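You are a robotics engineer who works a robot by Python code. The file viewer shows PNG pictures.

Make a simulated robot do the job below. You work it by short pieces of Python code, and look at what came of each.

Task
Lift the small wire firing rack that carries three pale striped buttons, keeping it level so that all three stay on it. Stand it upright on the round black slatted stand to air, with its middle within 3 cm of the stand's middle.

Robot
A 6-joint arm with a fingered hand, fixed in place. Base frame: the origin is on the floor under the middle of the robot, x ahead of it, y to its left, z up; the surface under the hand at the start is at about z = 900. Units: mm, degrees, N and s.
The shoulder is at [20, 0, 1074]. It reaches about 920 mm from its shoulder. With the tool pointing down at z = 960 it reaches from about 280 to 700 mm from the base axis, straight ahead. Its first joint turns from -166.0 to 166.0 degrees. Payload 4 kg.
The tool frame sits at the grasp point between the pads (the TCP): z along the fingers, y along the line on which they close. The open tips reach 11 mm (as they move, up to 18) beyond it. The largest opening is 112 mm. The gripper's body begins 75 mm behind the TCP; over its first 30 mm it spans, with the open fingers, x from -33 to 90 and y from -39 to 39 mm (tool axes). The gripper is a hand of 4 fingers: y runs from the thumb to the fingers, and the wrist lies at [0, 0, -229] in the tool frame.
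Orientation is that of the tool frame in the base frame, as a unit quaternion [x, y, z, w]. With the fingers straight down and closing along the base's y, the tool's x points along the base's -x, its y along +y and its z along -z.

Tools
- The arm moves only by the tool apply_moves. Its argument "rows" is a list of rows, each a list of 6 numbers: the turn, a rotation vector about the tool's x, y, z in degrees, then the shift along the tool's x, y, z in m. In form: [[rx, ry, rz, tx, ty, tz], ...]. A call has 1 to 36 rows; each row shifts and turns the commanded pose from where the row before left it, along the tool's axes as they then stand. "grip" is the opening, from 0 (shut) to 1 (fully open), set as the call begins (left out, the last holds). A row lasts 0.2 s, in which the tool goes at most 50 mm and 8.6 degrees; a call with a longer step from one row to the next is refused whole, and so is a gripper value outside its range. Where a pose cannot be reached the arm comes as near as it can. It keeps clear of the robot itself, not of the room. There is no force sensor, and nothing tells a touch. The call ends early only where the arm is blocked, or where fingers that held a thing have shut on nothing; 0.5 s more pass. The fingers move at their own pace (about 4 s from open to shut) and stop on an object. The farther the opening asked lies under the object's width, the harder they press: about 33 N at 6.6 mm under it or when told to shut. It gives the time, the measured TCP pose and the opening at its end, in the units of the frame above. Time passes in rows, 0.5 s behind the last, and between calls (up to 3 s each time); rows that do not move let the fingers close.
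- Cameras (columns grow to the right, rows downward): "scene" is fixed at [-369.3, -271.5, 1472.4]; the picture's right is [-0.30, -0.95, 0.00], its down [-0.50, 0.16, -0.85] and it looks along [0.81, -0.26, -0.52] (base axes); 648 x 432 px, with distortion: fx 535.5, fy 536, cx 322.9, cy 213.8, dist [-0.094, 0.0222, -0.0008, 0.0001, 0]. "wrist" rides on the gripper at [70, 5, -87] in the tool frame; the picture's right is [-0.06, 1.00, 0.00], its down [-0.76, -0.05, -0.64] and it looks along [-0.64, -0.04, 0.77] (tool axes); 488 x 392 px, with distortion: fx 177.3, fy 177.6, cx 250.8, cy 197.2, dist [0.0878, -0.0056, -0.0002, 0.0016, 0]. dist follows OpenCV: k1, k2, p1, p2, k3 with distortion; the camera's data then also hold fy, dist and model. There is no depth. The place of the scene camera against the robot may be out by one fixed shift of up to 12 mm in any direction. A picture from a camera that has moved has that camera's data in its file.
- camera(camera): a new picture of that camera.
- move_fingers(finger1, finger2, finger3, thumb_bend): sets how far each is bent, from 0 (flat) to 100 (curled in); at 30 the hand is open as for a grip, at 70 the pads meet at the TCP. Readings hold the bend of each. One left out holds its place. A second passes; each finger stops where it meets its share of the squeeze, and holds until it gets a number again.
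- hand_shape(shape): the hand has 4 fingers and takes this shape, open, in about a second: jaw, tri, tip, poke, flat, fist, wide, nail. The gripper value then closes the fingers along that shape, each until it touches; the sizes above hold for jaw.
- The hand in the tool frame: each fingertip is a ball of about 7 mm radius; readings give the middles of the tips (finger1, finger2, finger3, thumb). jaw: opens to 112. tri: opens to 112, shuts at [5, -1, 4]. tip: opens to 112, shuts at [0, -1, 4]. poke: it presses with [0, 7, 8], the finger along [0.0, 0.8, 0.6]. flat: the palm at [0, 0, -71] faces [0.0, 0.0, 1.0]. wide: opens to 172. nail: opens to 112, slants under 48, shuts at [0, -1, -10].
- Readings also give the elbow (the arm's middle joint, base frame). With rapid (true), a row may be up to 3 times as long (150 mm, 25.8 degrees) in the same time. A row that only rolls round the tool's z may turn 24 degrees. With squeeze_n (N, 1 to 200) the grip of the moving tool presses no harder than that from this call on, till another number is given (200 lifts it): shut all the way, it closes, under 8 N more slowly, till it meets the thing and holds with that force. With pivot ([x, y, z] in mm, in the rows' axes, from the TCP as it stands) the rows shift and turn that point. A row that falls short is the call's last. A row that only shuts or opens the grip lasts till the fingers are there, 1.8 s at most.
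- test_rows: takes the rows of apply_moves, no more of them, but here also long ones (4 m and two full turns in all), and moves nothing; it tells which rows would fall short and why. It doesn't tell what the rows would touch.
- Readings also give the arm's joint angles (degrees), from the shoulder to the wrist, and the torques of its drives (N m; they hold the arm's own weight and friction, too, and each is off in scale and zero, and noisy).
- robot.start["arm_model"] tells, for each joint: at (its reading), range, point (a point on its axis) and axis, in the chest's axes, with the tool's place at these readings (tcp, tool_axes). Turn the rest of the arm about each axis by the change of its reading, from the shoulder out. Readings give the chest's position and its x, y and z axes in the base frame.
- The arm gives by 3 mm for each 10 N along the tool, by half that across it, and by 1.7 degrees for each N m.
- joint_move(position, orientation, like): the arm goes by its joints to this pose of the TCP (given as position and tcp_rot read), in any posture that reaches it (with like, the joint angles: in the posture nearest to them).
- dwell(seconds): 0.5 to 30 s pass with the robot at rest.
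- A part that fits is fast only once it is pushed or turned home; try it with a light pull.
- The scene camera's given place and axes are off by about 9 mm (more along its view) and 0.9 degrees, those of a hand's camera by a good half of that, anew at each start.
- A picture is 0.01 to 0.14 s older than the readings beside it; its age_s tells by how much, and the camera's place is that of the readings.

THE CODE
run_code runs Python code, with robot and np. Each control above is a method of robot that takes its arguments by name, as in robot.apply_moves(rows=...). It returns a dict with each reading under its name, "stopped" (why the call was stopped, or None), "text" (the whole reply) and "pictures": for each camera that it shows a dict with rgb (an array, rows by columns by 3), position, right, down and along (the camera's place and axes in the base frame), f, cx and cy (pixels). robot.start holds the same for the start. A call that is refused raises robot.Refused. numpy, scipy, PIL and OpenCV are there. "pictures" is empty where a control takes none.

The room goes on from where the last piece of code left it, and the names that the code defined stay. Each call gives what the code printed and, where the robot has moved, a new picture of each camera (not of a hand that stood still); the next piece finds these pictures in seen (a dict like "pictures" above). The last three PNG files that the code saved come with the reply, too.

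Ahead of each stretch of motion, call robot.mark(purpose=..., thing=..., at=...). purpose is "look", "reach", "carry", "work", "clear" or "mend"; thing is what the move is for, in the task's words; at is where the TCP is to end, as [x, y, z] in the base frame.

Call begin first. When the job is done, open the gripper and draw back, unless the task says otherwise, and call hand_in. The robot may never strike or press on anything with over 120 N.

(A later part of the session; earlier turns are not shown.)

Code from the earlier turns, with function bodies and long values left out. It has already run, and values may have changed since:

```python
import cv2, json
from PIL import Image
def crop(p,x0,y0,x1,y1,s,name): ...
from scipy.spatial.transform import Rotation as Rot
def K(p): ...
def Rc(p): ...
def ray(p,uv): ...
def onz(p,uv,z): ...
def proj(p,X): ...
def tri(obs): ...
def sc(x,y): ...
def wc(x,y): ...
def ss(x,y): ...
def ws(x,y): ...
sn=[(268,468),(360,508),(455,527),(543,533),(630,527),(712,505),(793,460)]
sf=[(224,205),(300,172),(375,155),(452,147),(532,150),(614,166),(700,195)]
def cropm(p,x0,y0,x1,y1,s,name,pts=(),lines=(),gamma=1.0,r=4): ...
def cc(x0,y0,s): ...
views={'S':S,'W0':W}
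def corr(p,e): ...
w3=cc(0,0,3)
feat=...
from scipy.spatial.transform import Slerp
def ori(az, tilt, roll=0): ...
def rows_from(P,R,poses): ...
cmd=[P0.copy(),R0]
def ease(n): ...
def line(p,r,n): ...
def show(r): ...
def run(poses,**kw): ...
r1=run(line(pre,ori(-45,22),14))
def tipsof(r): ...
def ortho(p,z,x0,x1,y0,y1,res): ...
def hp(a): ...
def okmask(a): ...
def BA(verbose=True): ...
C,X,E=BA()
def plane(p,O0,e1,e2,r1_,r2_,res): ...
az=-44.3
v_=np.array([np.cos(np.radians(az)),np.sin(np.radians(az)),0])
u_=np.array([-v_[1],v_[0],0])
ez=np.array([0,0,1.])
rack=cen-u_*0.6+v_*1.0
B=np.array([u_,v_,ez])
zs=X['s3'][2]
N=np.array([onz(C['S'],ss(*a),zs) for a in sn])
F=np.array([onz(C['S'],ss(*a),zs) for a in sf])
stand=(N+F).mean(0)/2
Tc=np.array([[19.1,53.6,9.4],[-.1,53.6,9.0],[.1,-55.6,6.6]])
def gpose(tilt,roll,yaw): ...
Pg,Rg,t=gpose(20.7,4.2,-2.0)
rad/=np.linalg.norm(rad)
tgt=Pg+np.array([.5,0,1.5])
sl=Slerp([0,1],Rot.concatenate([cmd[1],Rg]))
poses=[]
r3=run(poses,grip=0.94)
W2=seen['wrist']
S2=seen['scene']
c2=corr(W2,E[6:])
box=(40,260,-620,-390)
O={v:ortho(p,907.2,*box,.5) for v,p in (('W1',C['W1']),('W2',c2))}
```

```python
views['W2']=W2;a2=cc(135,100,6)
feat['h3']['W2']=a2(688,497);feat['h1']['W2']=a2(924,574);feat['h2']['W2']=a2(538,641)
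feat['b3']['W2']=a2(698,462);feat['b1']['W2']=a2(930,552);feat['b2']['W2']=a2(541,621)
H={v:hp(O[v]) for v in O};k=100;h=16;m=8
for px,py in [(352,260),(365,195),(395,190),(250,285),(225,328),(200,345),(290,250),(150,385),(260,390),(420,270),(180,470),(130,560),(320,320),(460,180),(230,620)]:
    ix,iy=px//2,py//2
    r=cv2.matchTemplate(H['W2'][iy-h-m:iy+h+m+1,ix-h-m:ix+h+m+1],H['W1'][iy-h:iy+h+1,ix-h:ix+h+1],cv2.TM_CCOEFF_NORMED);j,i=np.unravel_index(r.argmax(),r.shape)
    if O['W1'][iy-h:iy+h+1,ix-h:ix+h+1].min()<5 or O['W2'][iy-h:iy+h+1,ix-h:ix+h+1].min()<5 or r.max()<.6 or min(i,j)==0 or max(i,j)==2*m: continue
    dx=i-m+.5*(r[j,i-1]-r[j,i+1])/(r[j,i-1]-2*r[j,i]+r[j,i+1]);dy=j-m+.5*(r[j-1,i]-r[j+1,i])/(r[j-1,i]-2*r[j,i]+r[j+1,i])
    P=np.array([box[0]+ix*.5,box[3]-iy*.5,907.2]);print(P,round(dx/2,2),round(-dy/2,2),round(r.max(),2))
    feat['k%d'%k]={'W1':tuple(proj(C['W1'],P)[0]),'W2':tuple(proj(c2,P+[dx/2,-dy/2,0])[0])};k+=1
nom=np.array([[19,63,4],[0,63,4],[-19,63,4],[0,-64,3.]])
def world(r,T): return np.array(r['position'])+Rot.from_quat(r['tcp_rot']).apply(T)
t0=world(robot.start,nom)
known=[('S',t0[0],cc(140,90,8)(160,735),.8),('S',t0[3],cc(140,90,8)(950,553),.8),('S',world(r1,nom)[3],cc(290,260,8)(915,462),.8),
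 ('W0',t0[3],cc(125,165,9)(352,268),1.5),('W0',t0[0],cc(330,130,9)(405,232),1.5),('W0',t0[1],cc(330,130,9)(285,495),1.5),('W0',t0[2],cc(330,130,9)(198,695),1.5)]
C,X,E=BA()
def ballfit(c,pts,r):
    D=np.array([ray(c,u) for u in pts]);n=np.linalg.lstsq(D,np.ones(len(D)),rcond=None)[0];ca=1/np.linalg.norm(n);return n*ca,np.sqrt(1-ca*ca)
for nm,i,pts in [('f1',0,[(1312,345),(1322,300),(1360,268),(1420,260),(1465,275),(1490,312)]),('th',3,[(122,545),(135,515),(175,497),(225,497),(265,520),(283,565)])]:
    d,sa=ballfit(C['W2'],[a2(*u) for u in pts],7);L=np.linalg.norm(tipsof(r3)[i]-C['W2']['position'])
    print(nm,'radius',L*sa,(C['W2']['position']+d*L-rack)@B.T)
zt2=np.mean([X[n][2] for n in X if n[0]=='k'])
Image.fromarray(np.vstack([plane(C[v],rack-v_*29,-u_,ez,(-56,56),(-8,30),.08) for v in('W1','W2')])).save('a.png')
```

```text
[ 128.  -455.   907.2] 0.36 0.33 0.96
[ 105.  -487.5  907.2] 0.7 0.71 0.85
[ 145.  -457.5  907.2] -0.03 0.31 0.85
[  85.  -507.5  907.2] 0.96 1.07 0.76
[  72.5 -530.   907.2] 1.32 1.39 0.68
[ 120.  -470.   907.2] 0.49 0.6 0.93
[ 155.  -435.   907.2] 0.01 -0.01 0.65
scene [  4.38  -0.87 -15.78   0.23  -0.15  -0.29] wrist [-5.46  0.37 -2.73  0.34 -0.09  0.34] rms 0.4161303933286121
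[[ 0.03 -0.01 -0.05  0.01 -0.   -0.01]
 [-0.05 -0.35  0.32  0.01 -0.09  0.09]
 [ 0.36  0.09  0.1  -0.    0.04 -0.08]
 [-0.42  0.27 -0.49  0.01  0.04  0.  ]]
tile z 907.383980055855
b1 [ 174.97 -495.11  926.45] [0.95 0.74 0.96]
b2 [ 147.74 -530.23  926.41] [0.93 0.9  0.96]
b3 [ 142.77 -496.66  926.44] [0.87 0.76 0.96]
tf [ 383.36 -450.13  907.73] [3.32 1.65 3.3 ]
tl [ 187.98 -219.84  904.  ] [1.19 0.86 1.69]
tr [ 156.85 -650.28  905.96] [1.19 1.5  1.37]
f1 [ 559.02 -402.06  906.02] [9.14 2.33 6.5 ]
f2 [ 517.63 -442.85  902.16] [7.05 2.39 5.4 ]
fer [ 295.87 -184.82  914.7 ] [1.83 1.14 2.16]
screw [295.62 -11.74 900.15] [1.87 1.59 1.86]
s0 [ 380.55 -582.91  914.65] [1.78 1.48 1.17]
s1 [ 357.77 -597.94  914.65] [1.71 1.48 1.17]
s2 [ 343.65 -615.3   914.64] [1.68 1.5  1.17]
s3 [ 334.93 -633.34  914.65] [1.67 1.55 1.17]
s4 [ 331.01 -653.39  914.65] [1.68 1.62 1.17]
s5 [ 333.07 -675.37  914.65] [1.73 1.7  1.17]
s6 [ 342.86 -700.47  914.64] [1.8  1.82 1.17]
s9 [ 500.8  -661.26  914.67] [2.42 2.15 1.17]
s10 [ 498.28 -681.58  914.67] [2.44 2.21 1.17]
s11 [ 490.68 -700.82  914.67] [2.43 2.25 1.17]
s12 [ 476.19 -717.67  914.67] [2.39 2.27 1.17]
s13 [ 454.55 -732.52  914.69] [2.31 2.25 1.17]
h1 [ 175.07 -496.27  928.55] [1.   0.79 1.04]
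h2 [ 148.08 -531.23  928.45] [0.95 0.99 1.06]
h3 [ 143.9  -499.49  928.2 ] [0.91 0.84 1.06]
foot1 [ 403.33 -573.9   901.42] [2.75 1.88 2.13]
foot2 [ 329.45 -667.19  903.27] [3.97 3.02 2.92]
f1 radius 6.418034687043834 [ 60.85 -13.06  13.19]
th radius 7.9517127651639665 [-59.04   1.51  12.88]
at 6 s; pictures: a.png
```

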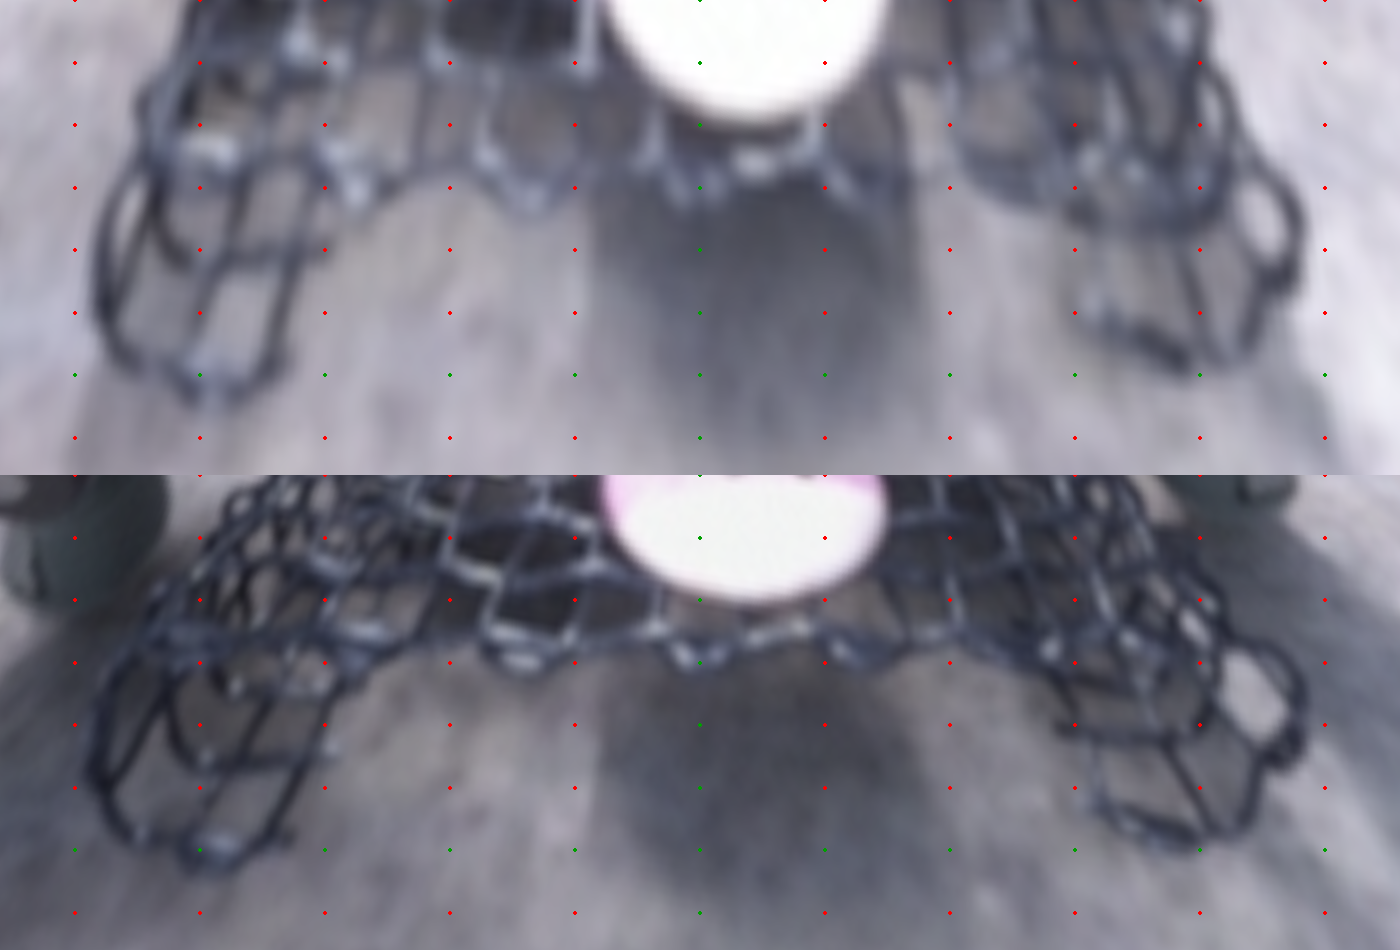

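```python
tgt=cmd[0]-ez*2.5
robot.mark(purpose='reach',thing='small wire firing rack',at=[float(x) for x in tgt])
poses=line(tgt,Rot.from_rotvec(v_*np.radians(-.8))*cmd[1],2)
r4=run(poses+[poses[-1]]*4,grip=0.78,squeeze_n=7)
print(r4['text']);print((tipsof(r4)-rack)@B.T)
W3=robot.camera(camera='wrist')['pictures']['wrist']
cropm(W3,135,100,405,230,6,'a.png',gamma=.7)
```

```text
stopped None
t 8.2
position [158.6, -506.6, 925.5]
tcp_rot [0.39, 0.902, -0.042, 0.179]
opening 90.0
bend [39.0, 38.0, 15.0, 38.0]
fingertips [[18.9, 51.3, 4.9], [0.6, 50.9, 5.2], [-17.9, 76.1, -2.1], [0.1, -52.6, 3.1]]
joint angles [83.8, 36.8, 0.0, 108.8, -16.3, 18.9, -119.6]
joint torques [-0.34, -16.31, -0.14, -4.02, -0.4, -0.14, -0.1]
err [ 1.57 -1.71 -0.04] [-0.04 -0.4   0.2 ]
tips [[ 184.97 -459.13  917.48]
 [ 196.33 -472.08  923.69]
 [ 224.01 -465.81  938.69]
 [ 121.62 -543.6   919.21]]
t: 8.2
position: [158.6, -506.6, 925.5]
tcp_rot: [0.39, 0.902, -0.042, 0.179]
opening: 90.0
shape: tri
bend: [39.0, 38.0, 15.0, 38.0]
fingertips: [[18.9, 51.3, 4.9], [0.6, 50.9, 5.2], [-17.9, 76.1, -2.1], [0.1, -52.6, 3.1]]
joint angles: [83.8, 36.8, 0.0, 108.8, -16.3, 18.9, -119.6]
joint torques: [-0.34, -16.31, -0.14, -4.02, -0.4, -0.14, -0.1]
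elbow: [48.4, -263.2, 1361.0]
joints allow a turn about the tool's z of: [290.0, -50.0]
chest position: [0.5, -0.7, 1073.3]
chest axes: [[1.0, 0.0, 0.0], [0.0, 1.0, 0.0], [0.0, 0.0, 1.0]]
[[ 52.6  -11.32  10.28]
 [ 51.26   5.85  16.49]
 [ 75.09  21.28  31.49]
 [-52.1    2.34  12.01]]
at 8 s; pictures: scene, wrist, a.png
```

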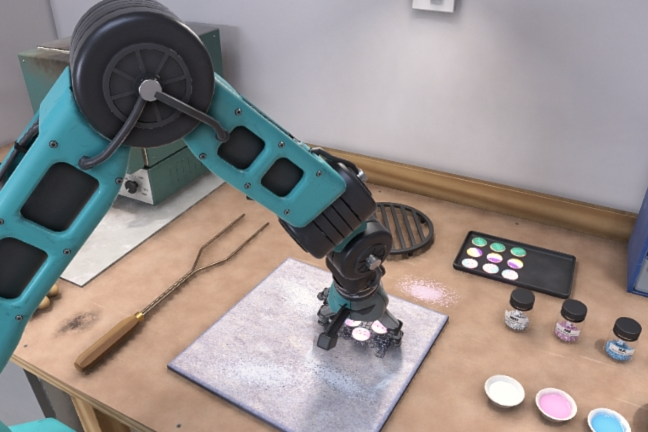

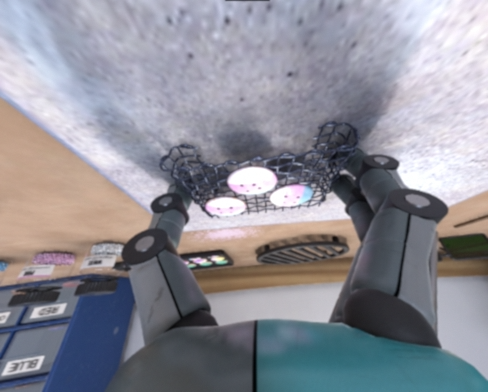

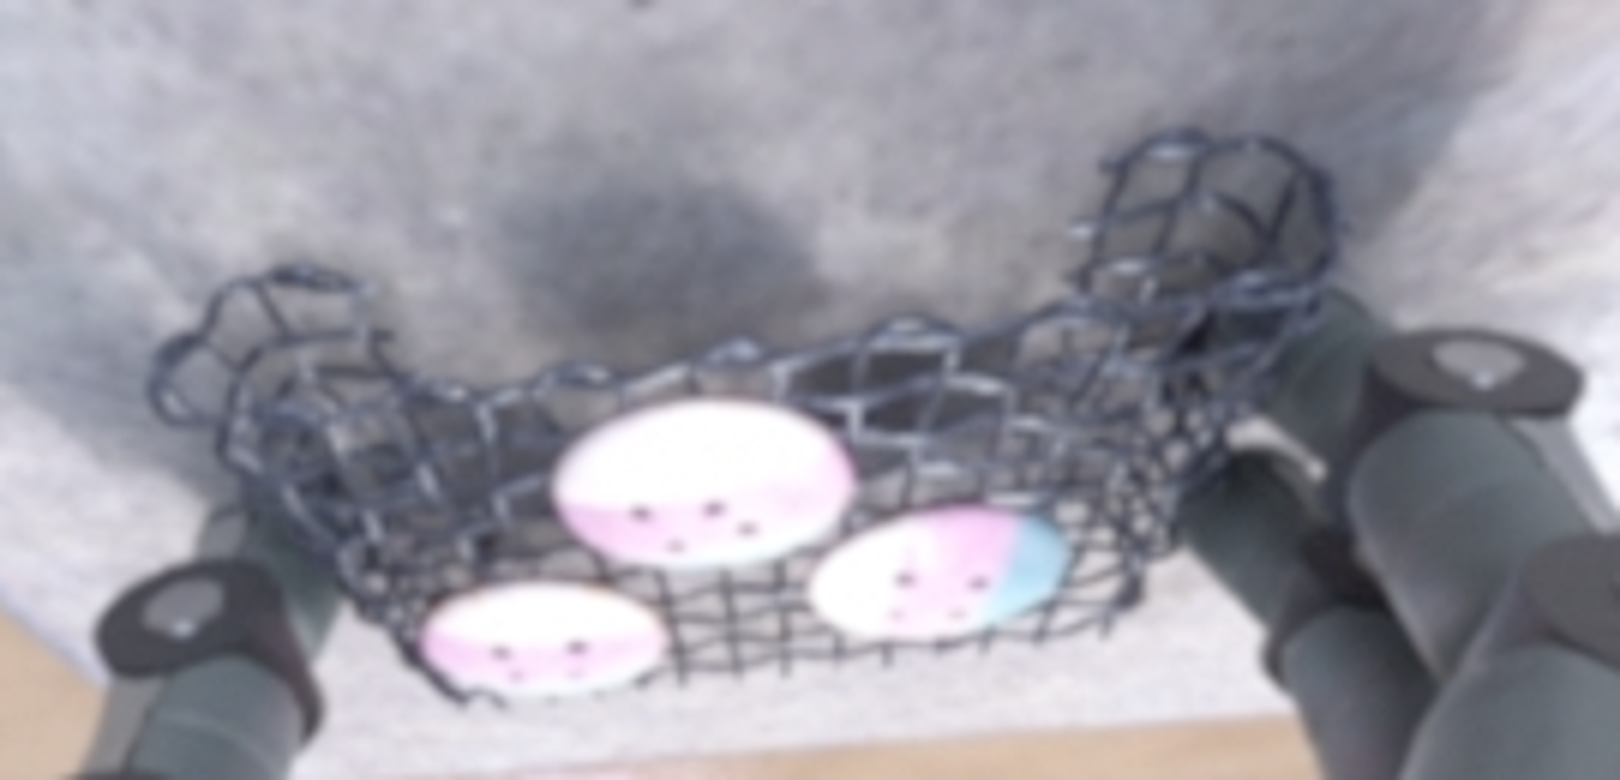

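```python
W3b=seen['wrist'];c3=corr(W3b,E[6:])
for n,u in (('h3',(695,524)),('h1',(934,597)),('h2',(543,662))):
    print(n,(onz(c3,a2(*u),X[n][2])-X[n])@B.T, proj(c3,X[n])[0]-a2(*u))
rr=robot.camera(camera='scene');print({k:rr.get(k) for k in('t','opening','position','bend','fingertips')})
cropm(W3b,310,115,410,215,9,'a.png',gamma=.55)
cropm(W3b,140,135,230,225,9,'b.png',gamma=.55)
cropm(rr['pictures']['scene'],300,275,420,370,9,'c.png',gamma=.8)
```

```text
h3 [1.38 3.13 0.  ] [-2.91 -2.64]
h1 [2.47 3.55 0.  ] [-3.22 -2.11]
h2 [0.6  4.05 0.  ] [-2.11 -2.34]
{'t': None, 'opening': None, 'position': None, 'bend': None, 'fingertips': None}
at 8 s; pictures: a.png, b.png, c.png
```

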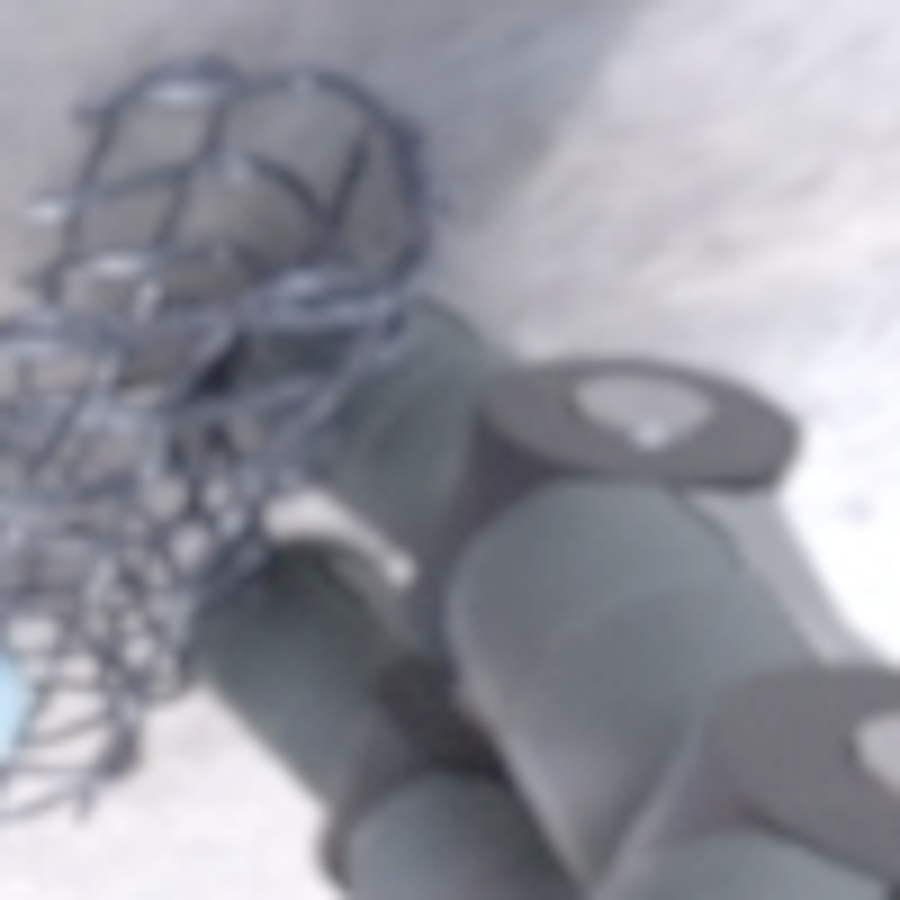

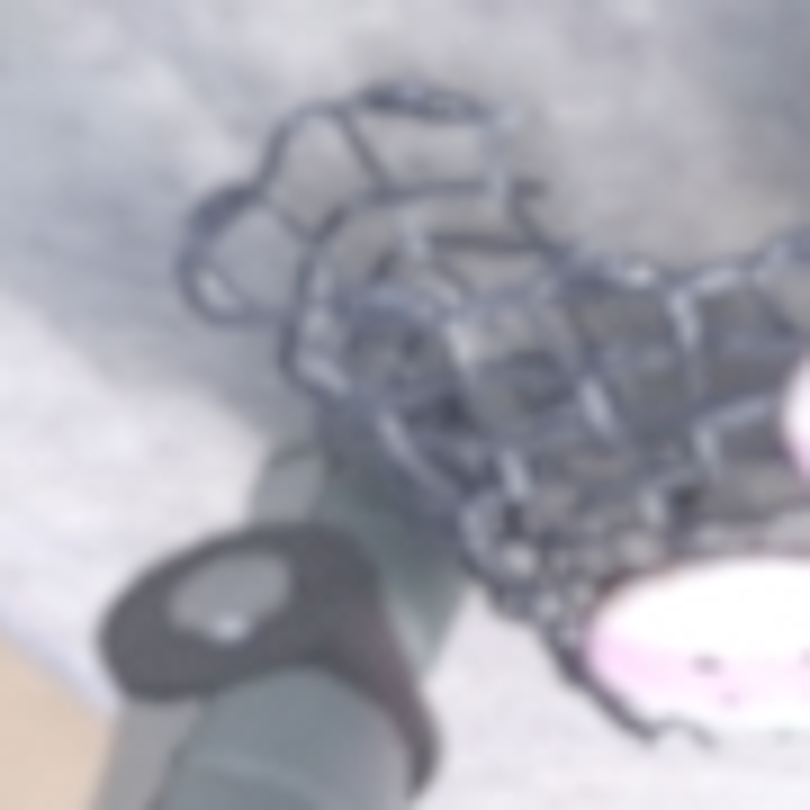

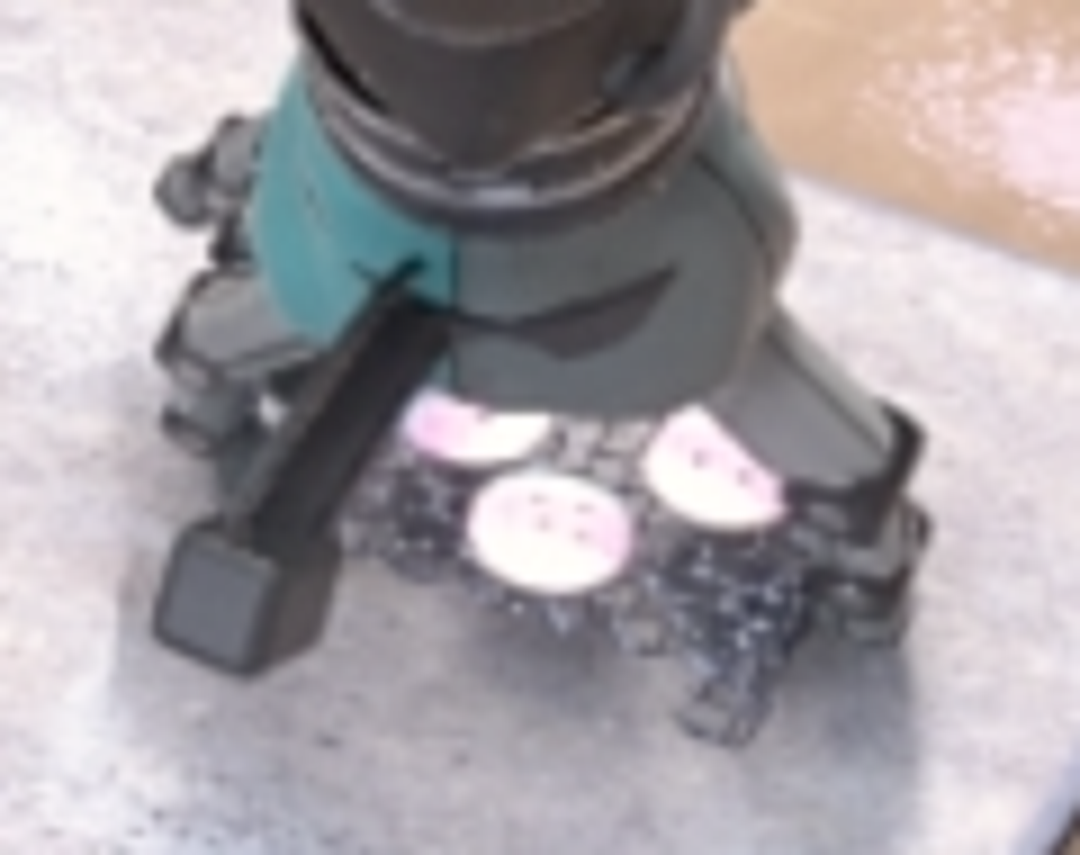

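```python
Gc=[cmd[0].copy(),cmd[1]]
tgt=cmd[0]+ez*16
robot.mark(purpose='carry',thing='small wire firing rack',at=[float(x) for x in tgt])
r5=run(line(tgt,cmd[1],5))
W4=robot.camera(camera='wrist')['pictures']['wrist']
cropm(W4,135,100,405,230,6,'a.png',[a2(*u) for u in((695,524),(934,597),(543,662))],gamma=.7)
cropm(robot.camera(camera='scene')['pictures']['scene'],300,275,420,370,9,'c.png',gamma=.8)
```

```text
stopped None
t 9.5
position [155.7, -507.6, 941.0]
tcp_rot [0.39, 0.902, -0.043, 0.179]
opening 91.5
bend [39.0, 38.0, 27.0, 37.0]
fingertips [[19.2, 50.4, 5.9], [0.6, 50.9, 5.2], [-19.2, 65.1, 3.3], [0.1, -52.6, 3.1]]
joint angles [83.9, 35.1, 0.0, 108.1, -16.6, 21.1, -119.0]
joint torques [-0.36, -16.92, -0.23, -4.41, -0.44, -0.22, -0.09]
err [-1.33 -2.71 -0.54] [-0.14 -0.36  0.18]
tips [[ 181.53 -460.79  931.78]
 [ 193.44 -473.1   939.1 ]
 [ 215.6  -476.49  948.81]
 [ 118.7  -544.6   934.81]]
at 10 s; pictures: scene, wrist, a.png, c.png
```

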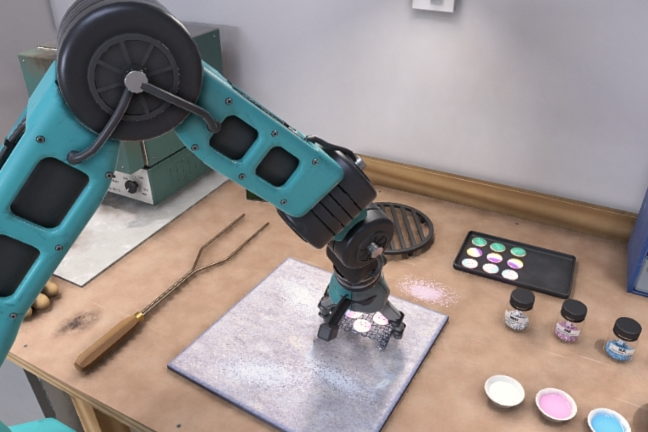

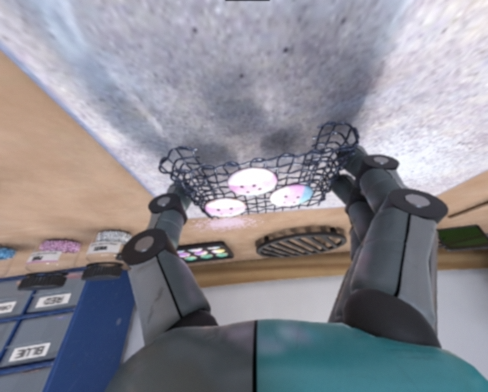

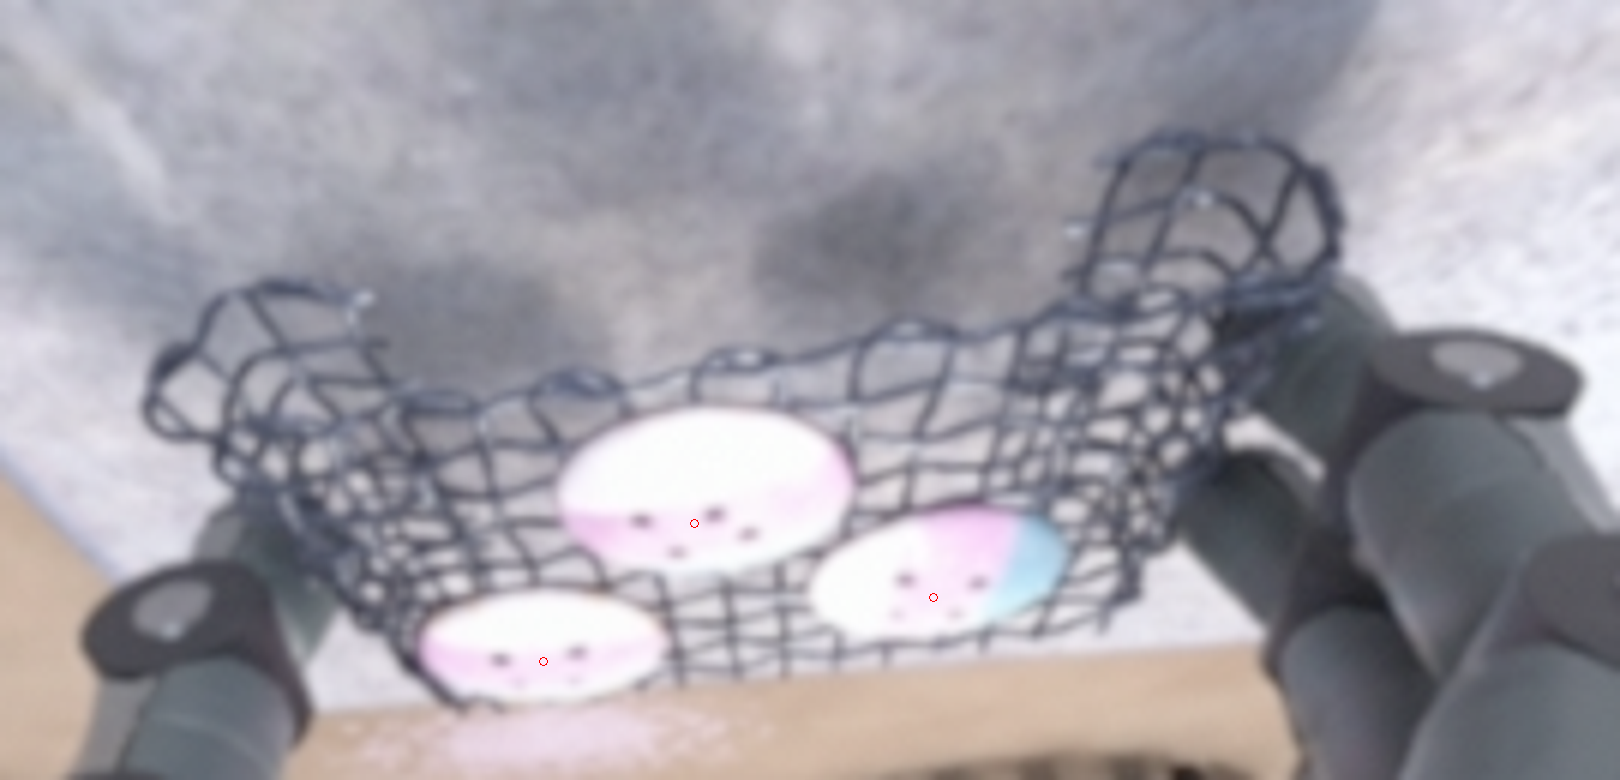

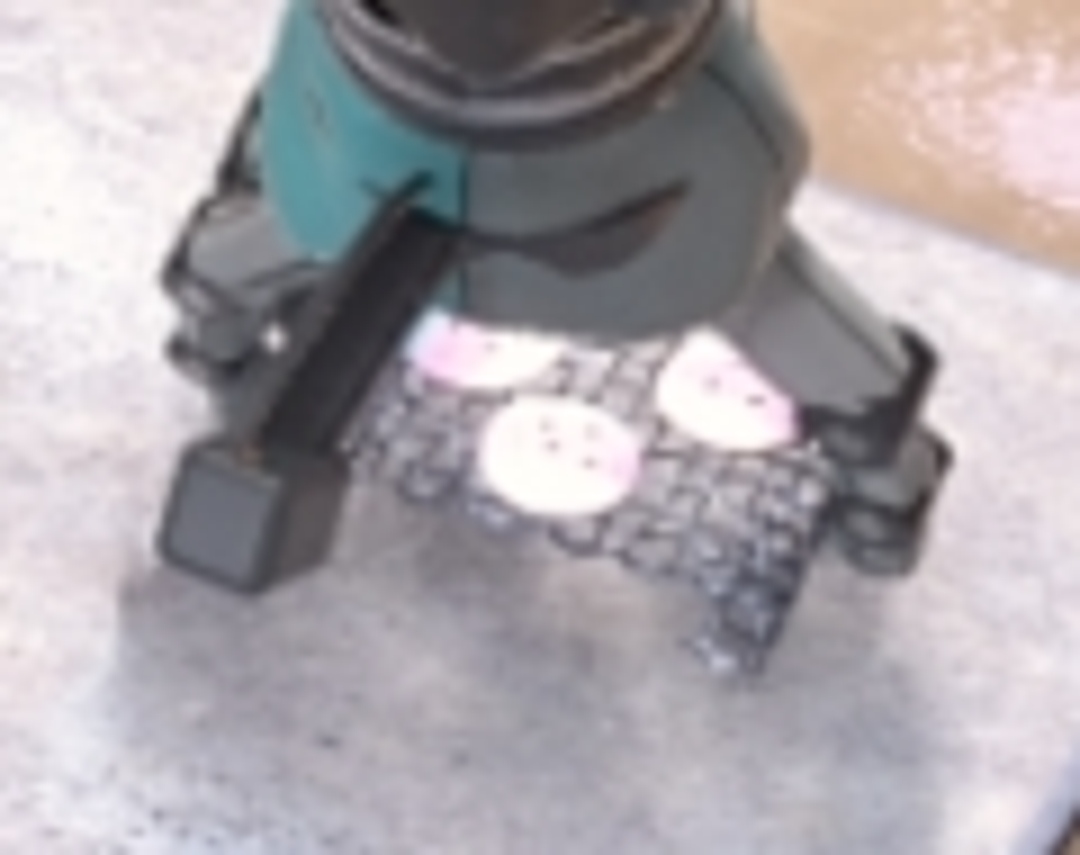

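```python
r6=robot.dwell(seconds=1.0);show(r6)
W5=robot.camera(camera='wrist')['pictures']['wrist']
cropm(W5,135,100,405,250,6,'a.png',[a2(*u) for u in((695,524),(934,597),(543,662))],gamma=.6)
```

```text
stopped None
t 10.5
position [155.7, -507.6, 940.7]
tcp_rot [0.39, 0.902, -0.043, 0.179]
opening 91.5
bend [39.0, 38.0, 27.0, 37.0]
fingertips [[19.2, 50.4, 5.9], [0.6, 50.9, 5.2], [-19.2, 65.1, 3.3], [0.1, -52.6, 3.1]]
joint angles [83.9, 35.2, 0.0, 108.1, -16.6, 21.1, -119.0]
joint torques [-0.6, -16.95, -0.18, -4.2, -0.36, -0.31, -0.08]
err [-1.33 -2.71 -0.84] [-0.14 -0.36  0.18]
tips [[ 181.53 -460.79  931.48]
 [ 193.44 -473.1   938.8 ]
 [ 215.6  -476.49  948.51]
 [ 118.7  -544.6   934.51]]
at 11 s; pictures: scene, wrist, a.png
```

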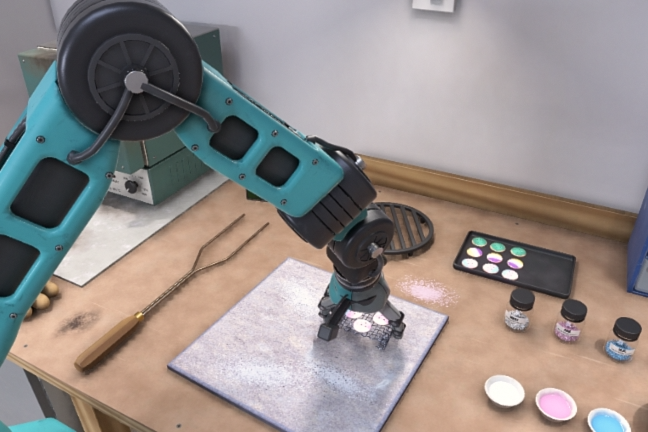

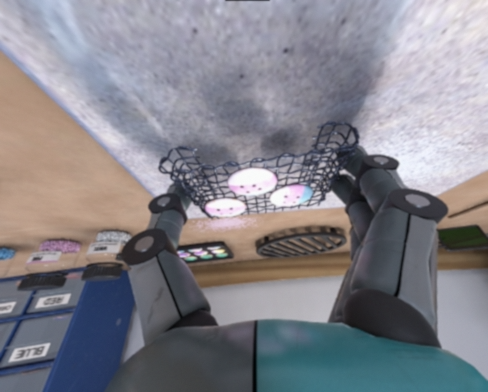

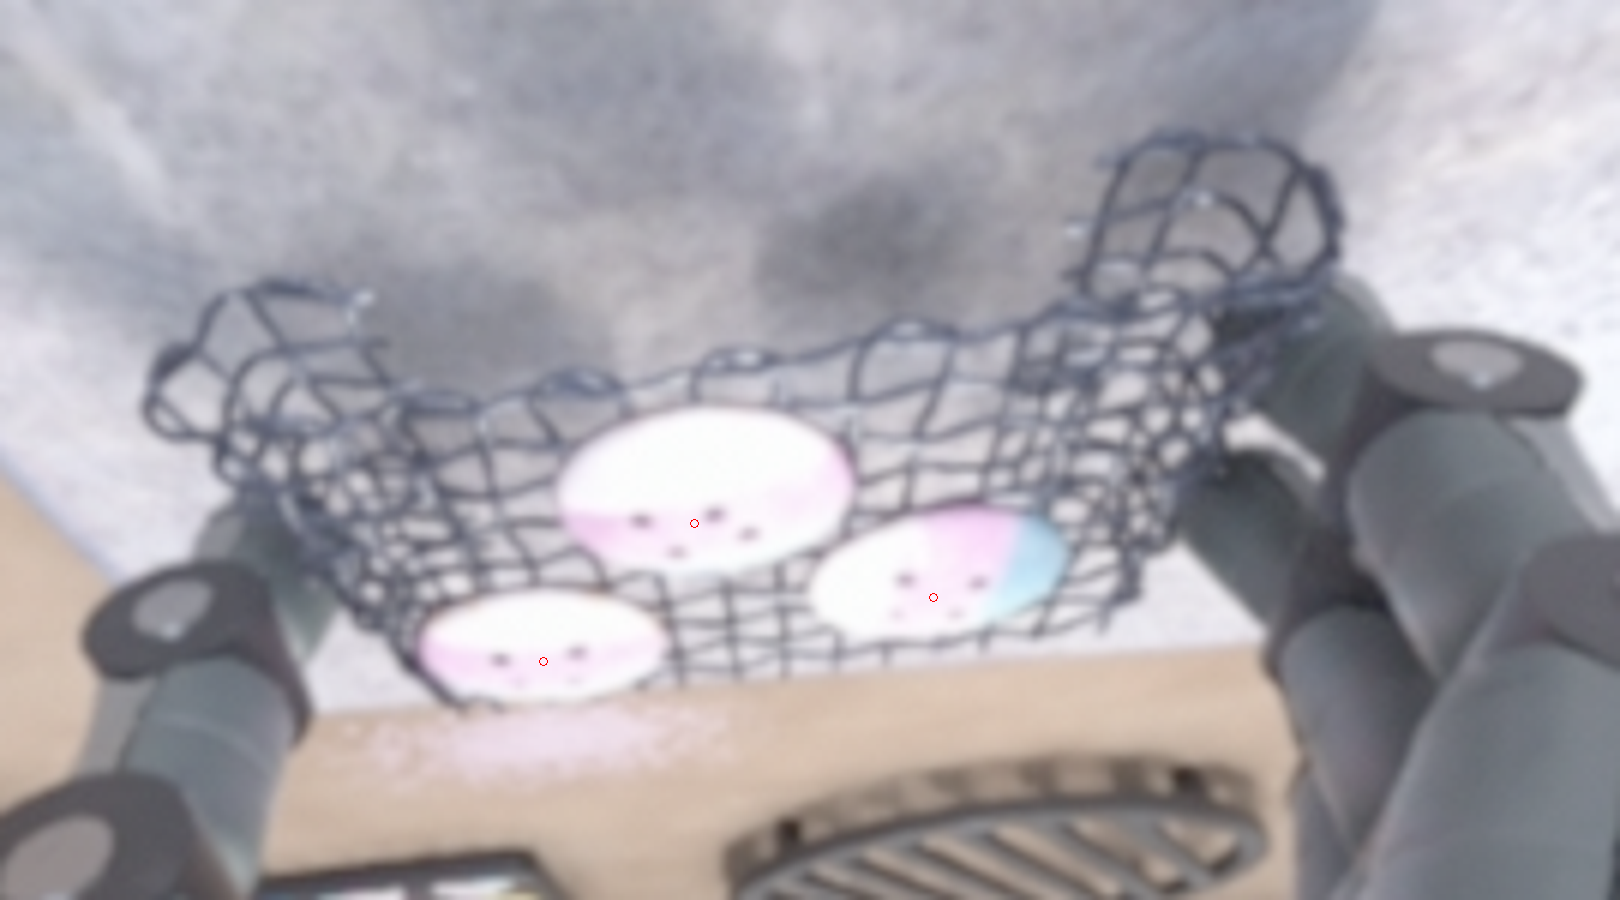

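```python
zs=X['s3'][2]
N=np.array([onz(C['S'],ss(*a),zs) for a in sn]);F=np.array([onz(C['S'],ss(*a),zs) for a in sf]);stand=(N+F).mean(0)/2
Q=Rot.from_euler('z',-28,degrees=True)
rackg=np.array([rack[0],rack[1],zt2])
Pp=stand-rad*5+Q.apply(Gc[0]-rackg);hov=Pp+ez*10
print(stand,Pp)
poses=[];n=24
for i,s in enumerate(ease(n)):
    t=(i+1)/n
    p=cmd[0]+(hov-cmd[0])*s+ez*24*np.sin(np.pi*t)**1.2
    poses.append((p,Rot.from_euler('z',-28*s,degrees=True)*Gc[1]))
tr=robot.test_rows(rows=rows_from(*cmd,poses))['text'];print(tr)
if 'every row is in reach' in tr:
    robot.mark(purpose='carry',thing='small wire firing rack',at=[float(x) for x in Pp])
    r7=run(poses)
    W6=robot.camera(camera='wrist')['pictures']['wrist'];S6=robot.camera(camera='scene')['pictures']['scene']
    cropm(W6,0,0,488,300,3,'a.png',[a2(*u) for u in((695,530),(934,597),(543,668))]+list(proj(corr(W6,E[6:]),np.r_[N,F])),gamma=.7)
    cropm(S6,320,160,460,275,8,'b.png',proj(C['S'],tipsof(r7)),gamma=.8)
```

```text
[ 416.5  -657.49  914.65] [ 414.43 -653.71  932.81]
every row is in reach
fingertips at the last pose, as now bent (base frame): [[460.0, -626.0, 934.0], [465.0, -643.0, 941.0], [484.0, -656.0, 951.0], [365.0, -671.0, 937.0]]
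stopped None
t 15.7
position [415.2, -656.0, 943.0]
tcp_rot [0.597, 0.781, -0.085, 0.161]
opening 91.5
bend [39.0, 38.0, 27.0, 37.0]
fingertips [[19.2, 50.4, 5.9], [0.6, 50.9, 5.2], [-19.2, 65.1, 3.3], [0.1, -52.6, 3.1]]
joint angles [57.5, 71.8, 0.0, 26.1, 5.8, 61.3, -78.4]
joint torques [-0.82, -25.67, -0.12, -6.02, 0.1, -0.41, -0.14]
err [ 0.77 -2.29  0.19] [-0.13 -0.05  0.13]
tips [[ 459.98 -626.8   933.71]
 [ 464.72 -643.28  940.96]
 [ 482.73 -656.73  950.57]
 [ 365.13 -671.24  936.94]]
at 16 s; pictures: scene, wrist, a.png, b.png
```

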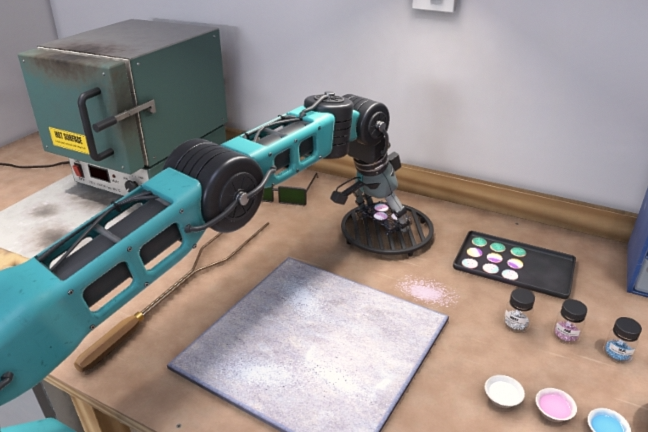

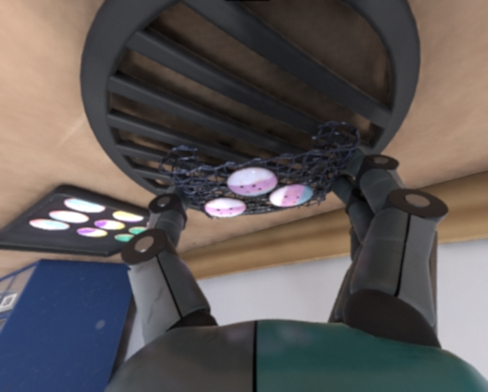

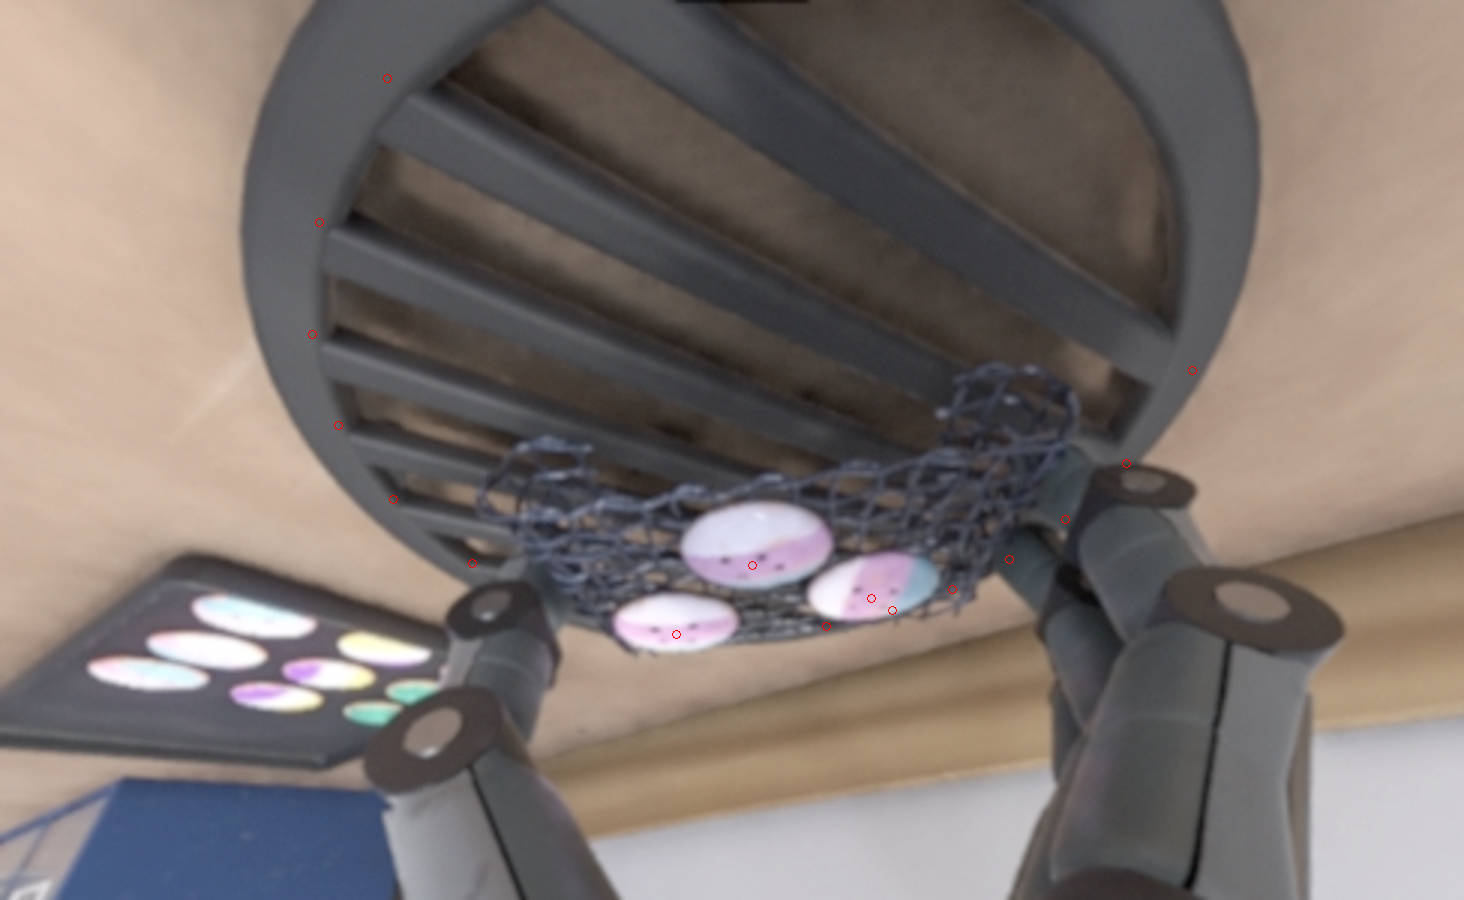

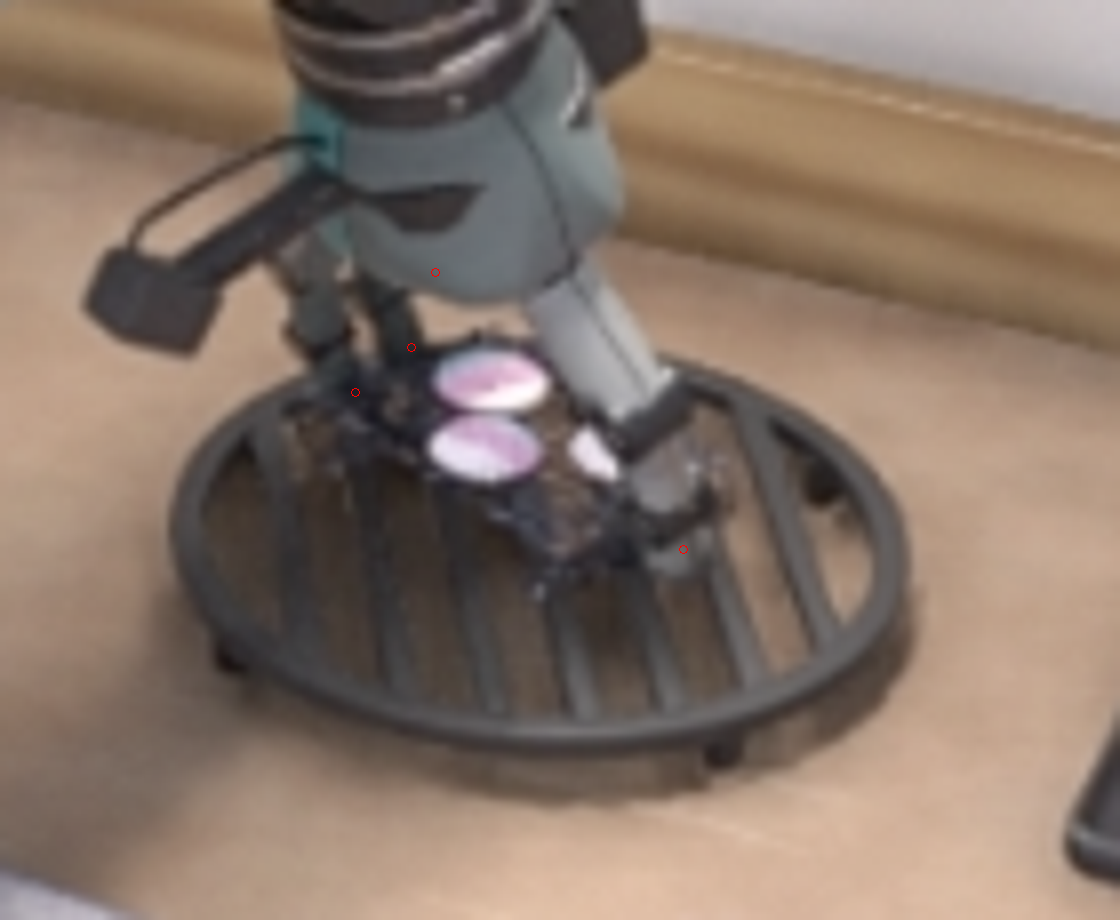

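```python
c6=corr(W6,E[6:])
sd=np.array([np.cos(np.radians(-16)),np.sin(np.radians(-16)),0]);sn_=np.array([-sd[1],sd[0],0])
def g(a,gm=.6): return (255*(a/255.)**gm).astype(np.uint8)
o=stand.copy();o[2]=915
Image.fromarray(np.hstack([g(plane(p,o,sd,sn_,(-100,100),(-100,100),.22)) for p in(C['S'],c6)])).save('a.png')
# far top edges of the slats (sharp against the table) in the wrist view
ed={0:[(560,20),(800,180),(1000,312)],1:[(420,165),(600,252),(800,350)],2:[(360,283),(500,338),(700,417)],3:[(350,385),(480,428)],4:[(385,465),(450,480)]}
for z in (913,915,917):
    vals=[[(onz(c6,w3(*u),z)-stand)@sn_ for u in ed[k]] for k in ed]
    m_=np.array([np.mean(v) for v in vals]);print(z,m_,np.polyfit(range(5),m_,1)[0],np.round(vals[0],1))
print('scene pitch',np.polyfit(range(7),((N+F)/2-stand)@sn_,1))
```

```text
913 [ 54.58  33.23  11.72 -10.4  -30.18] -21.31453915225855 [54.6 55.  54.1]
915 [ 55.24  34.38  13.36  -8.25 -27.58] -20.827537705212563 [55.3 55.6 54.8]
917 [ 55.9   35.53  15.    -6.11 -24.98] -20.340536258166566 [55.9 56.3 55.5]
scene pitch [-20.43  61.29]
at 16 s; pictures: a.png
```

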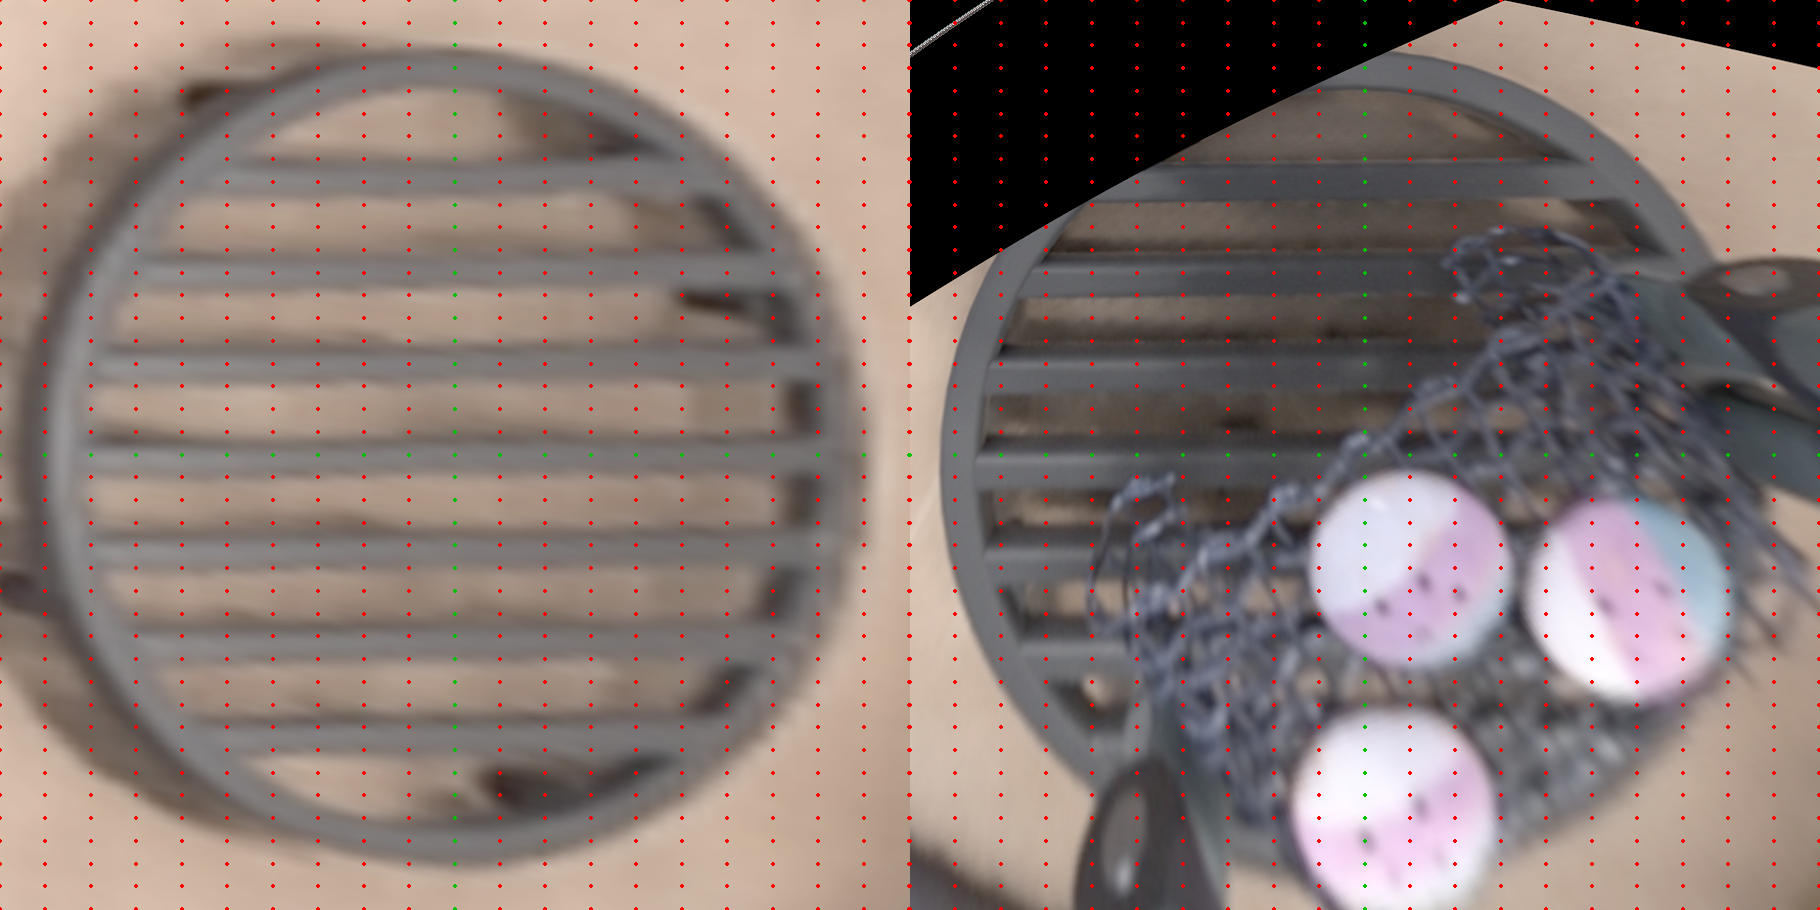

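```python
tgt=cmd[0]-ez*9.6
robot.mark(purpose='carry',thing='small wire firing rack',at=[float(x) for x in tgt])
r8=run(line(tgt,cmd[1],5))
W7=robot.camera(camera='wrist')['pictures']['wrist'];S7=robot.camera(camera='scene')['pictures']['scene']
cropm(W6,135,100,405,230,6,'a.png',[a2(*u) for u in((695,530),(934,597),(543,668))],gamma=.55)
cropm(W7,135,100,405,230,6,'b.png',[a2(*u) for u in((695,530),(934,597),(543,668))],gamma=.55)
o[2]=916.6
Image.fromarray(np.hstack([g(plane(p,o,sd,sn_,(-100,100),(-100,100),.22)) for p in(c6,corr(W7,E[6:]))])).save('c.png')
```

```text
stopped None
t 17.2
position [414.6, -654.2, 933.8]
tcp_rot [0.596, 0.782, -0.084, 0.161]
opening 91.4
bend [39.0, 38.0, 27.0, 37.0]
fingertips [[19.2, 50.4, 5.9], [0.6, 50.9, 5.2], [-19.2, 65.1, 3.3], [0.1, -52.6, 3.1]]
joint angles [57.5, 71.6, 0.0, 28.1, 5.2, 59.3, -77.8]
joint torques [-0.4, -23.18, -0.11, -5.63, -0.09, -0.11, -0.1]
err [ 0.17 -0.49  0.59] [-0.05 -0.09  0.31]
tips [[ 459.29 -624.85  924.58]
 [ 464.08 -641.33  931.81]
 [ 482.12 -654.73  941.42]
 [ 364.58 -669.59  927.68]]
at 17 s; pictures: scene, wrist, a.png, b.png, c.png
```

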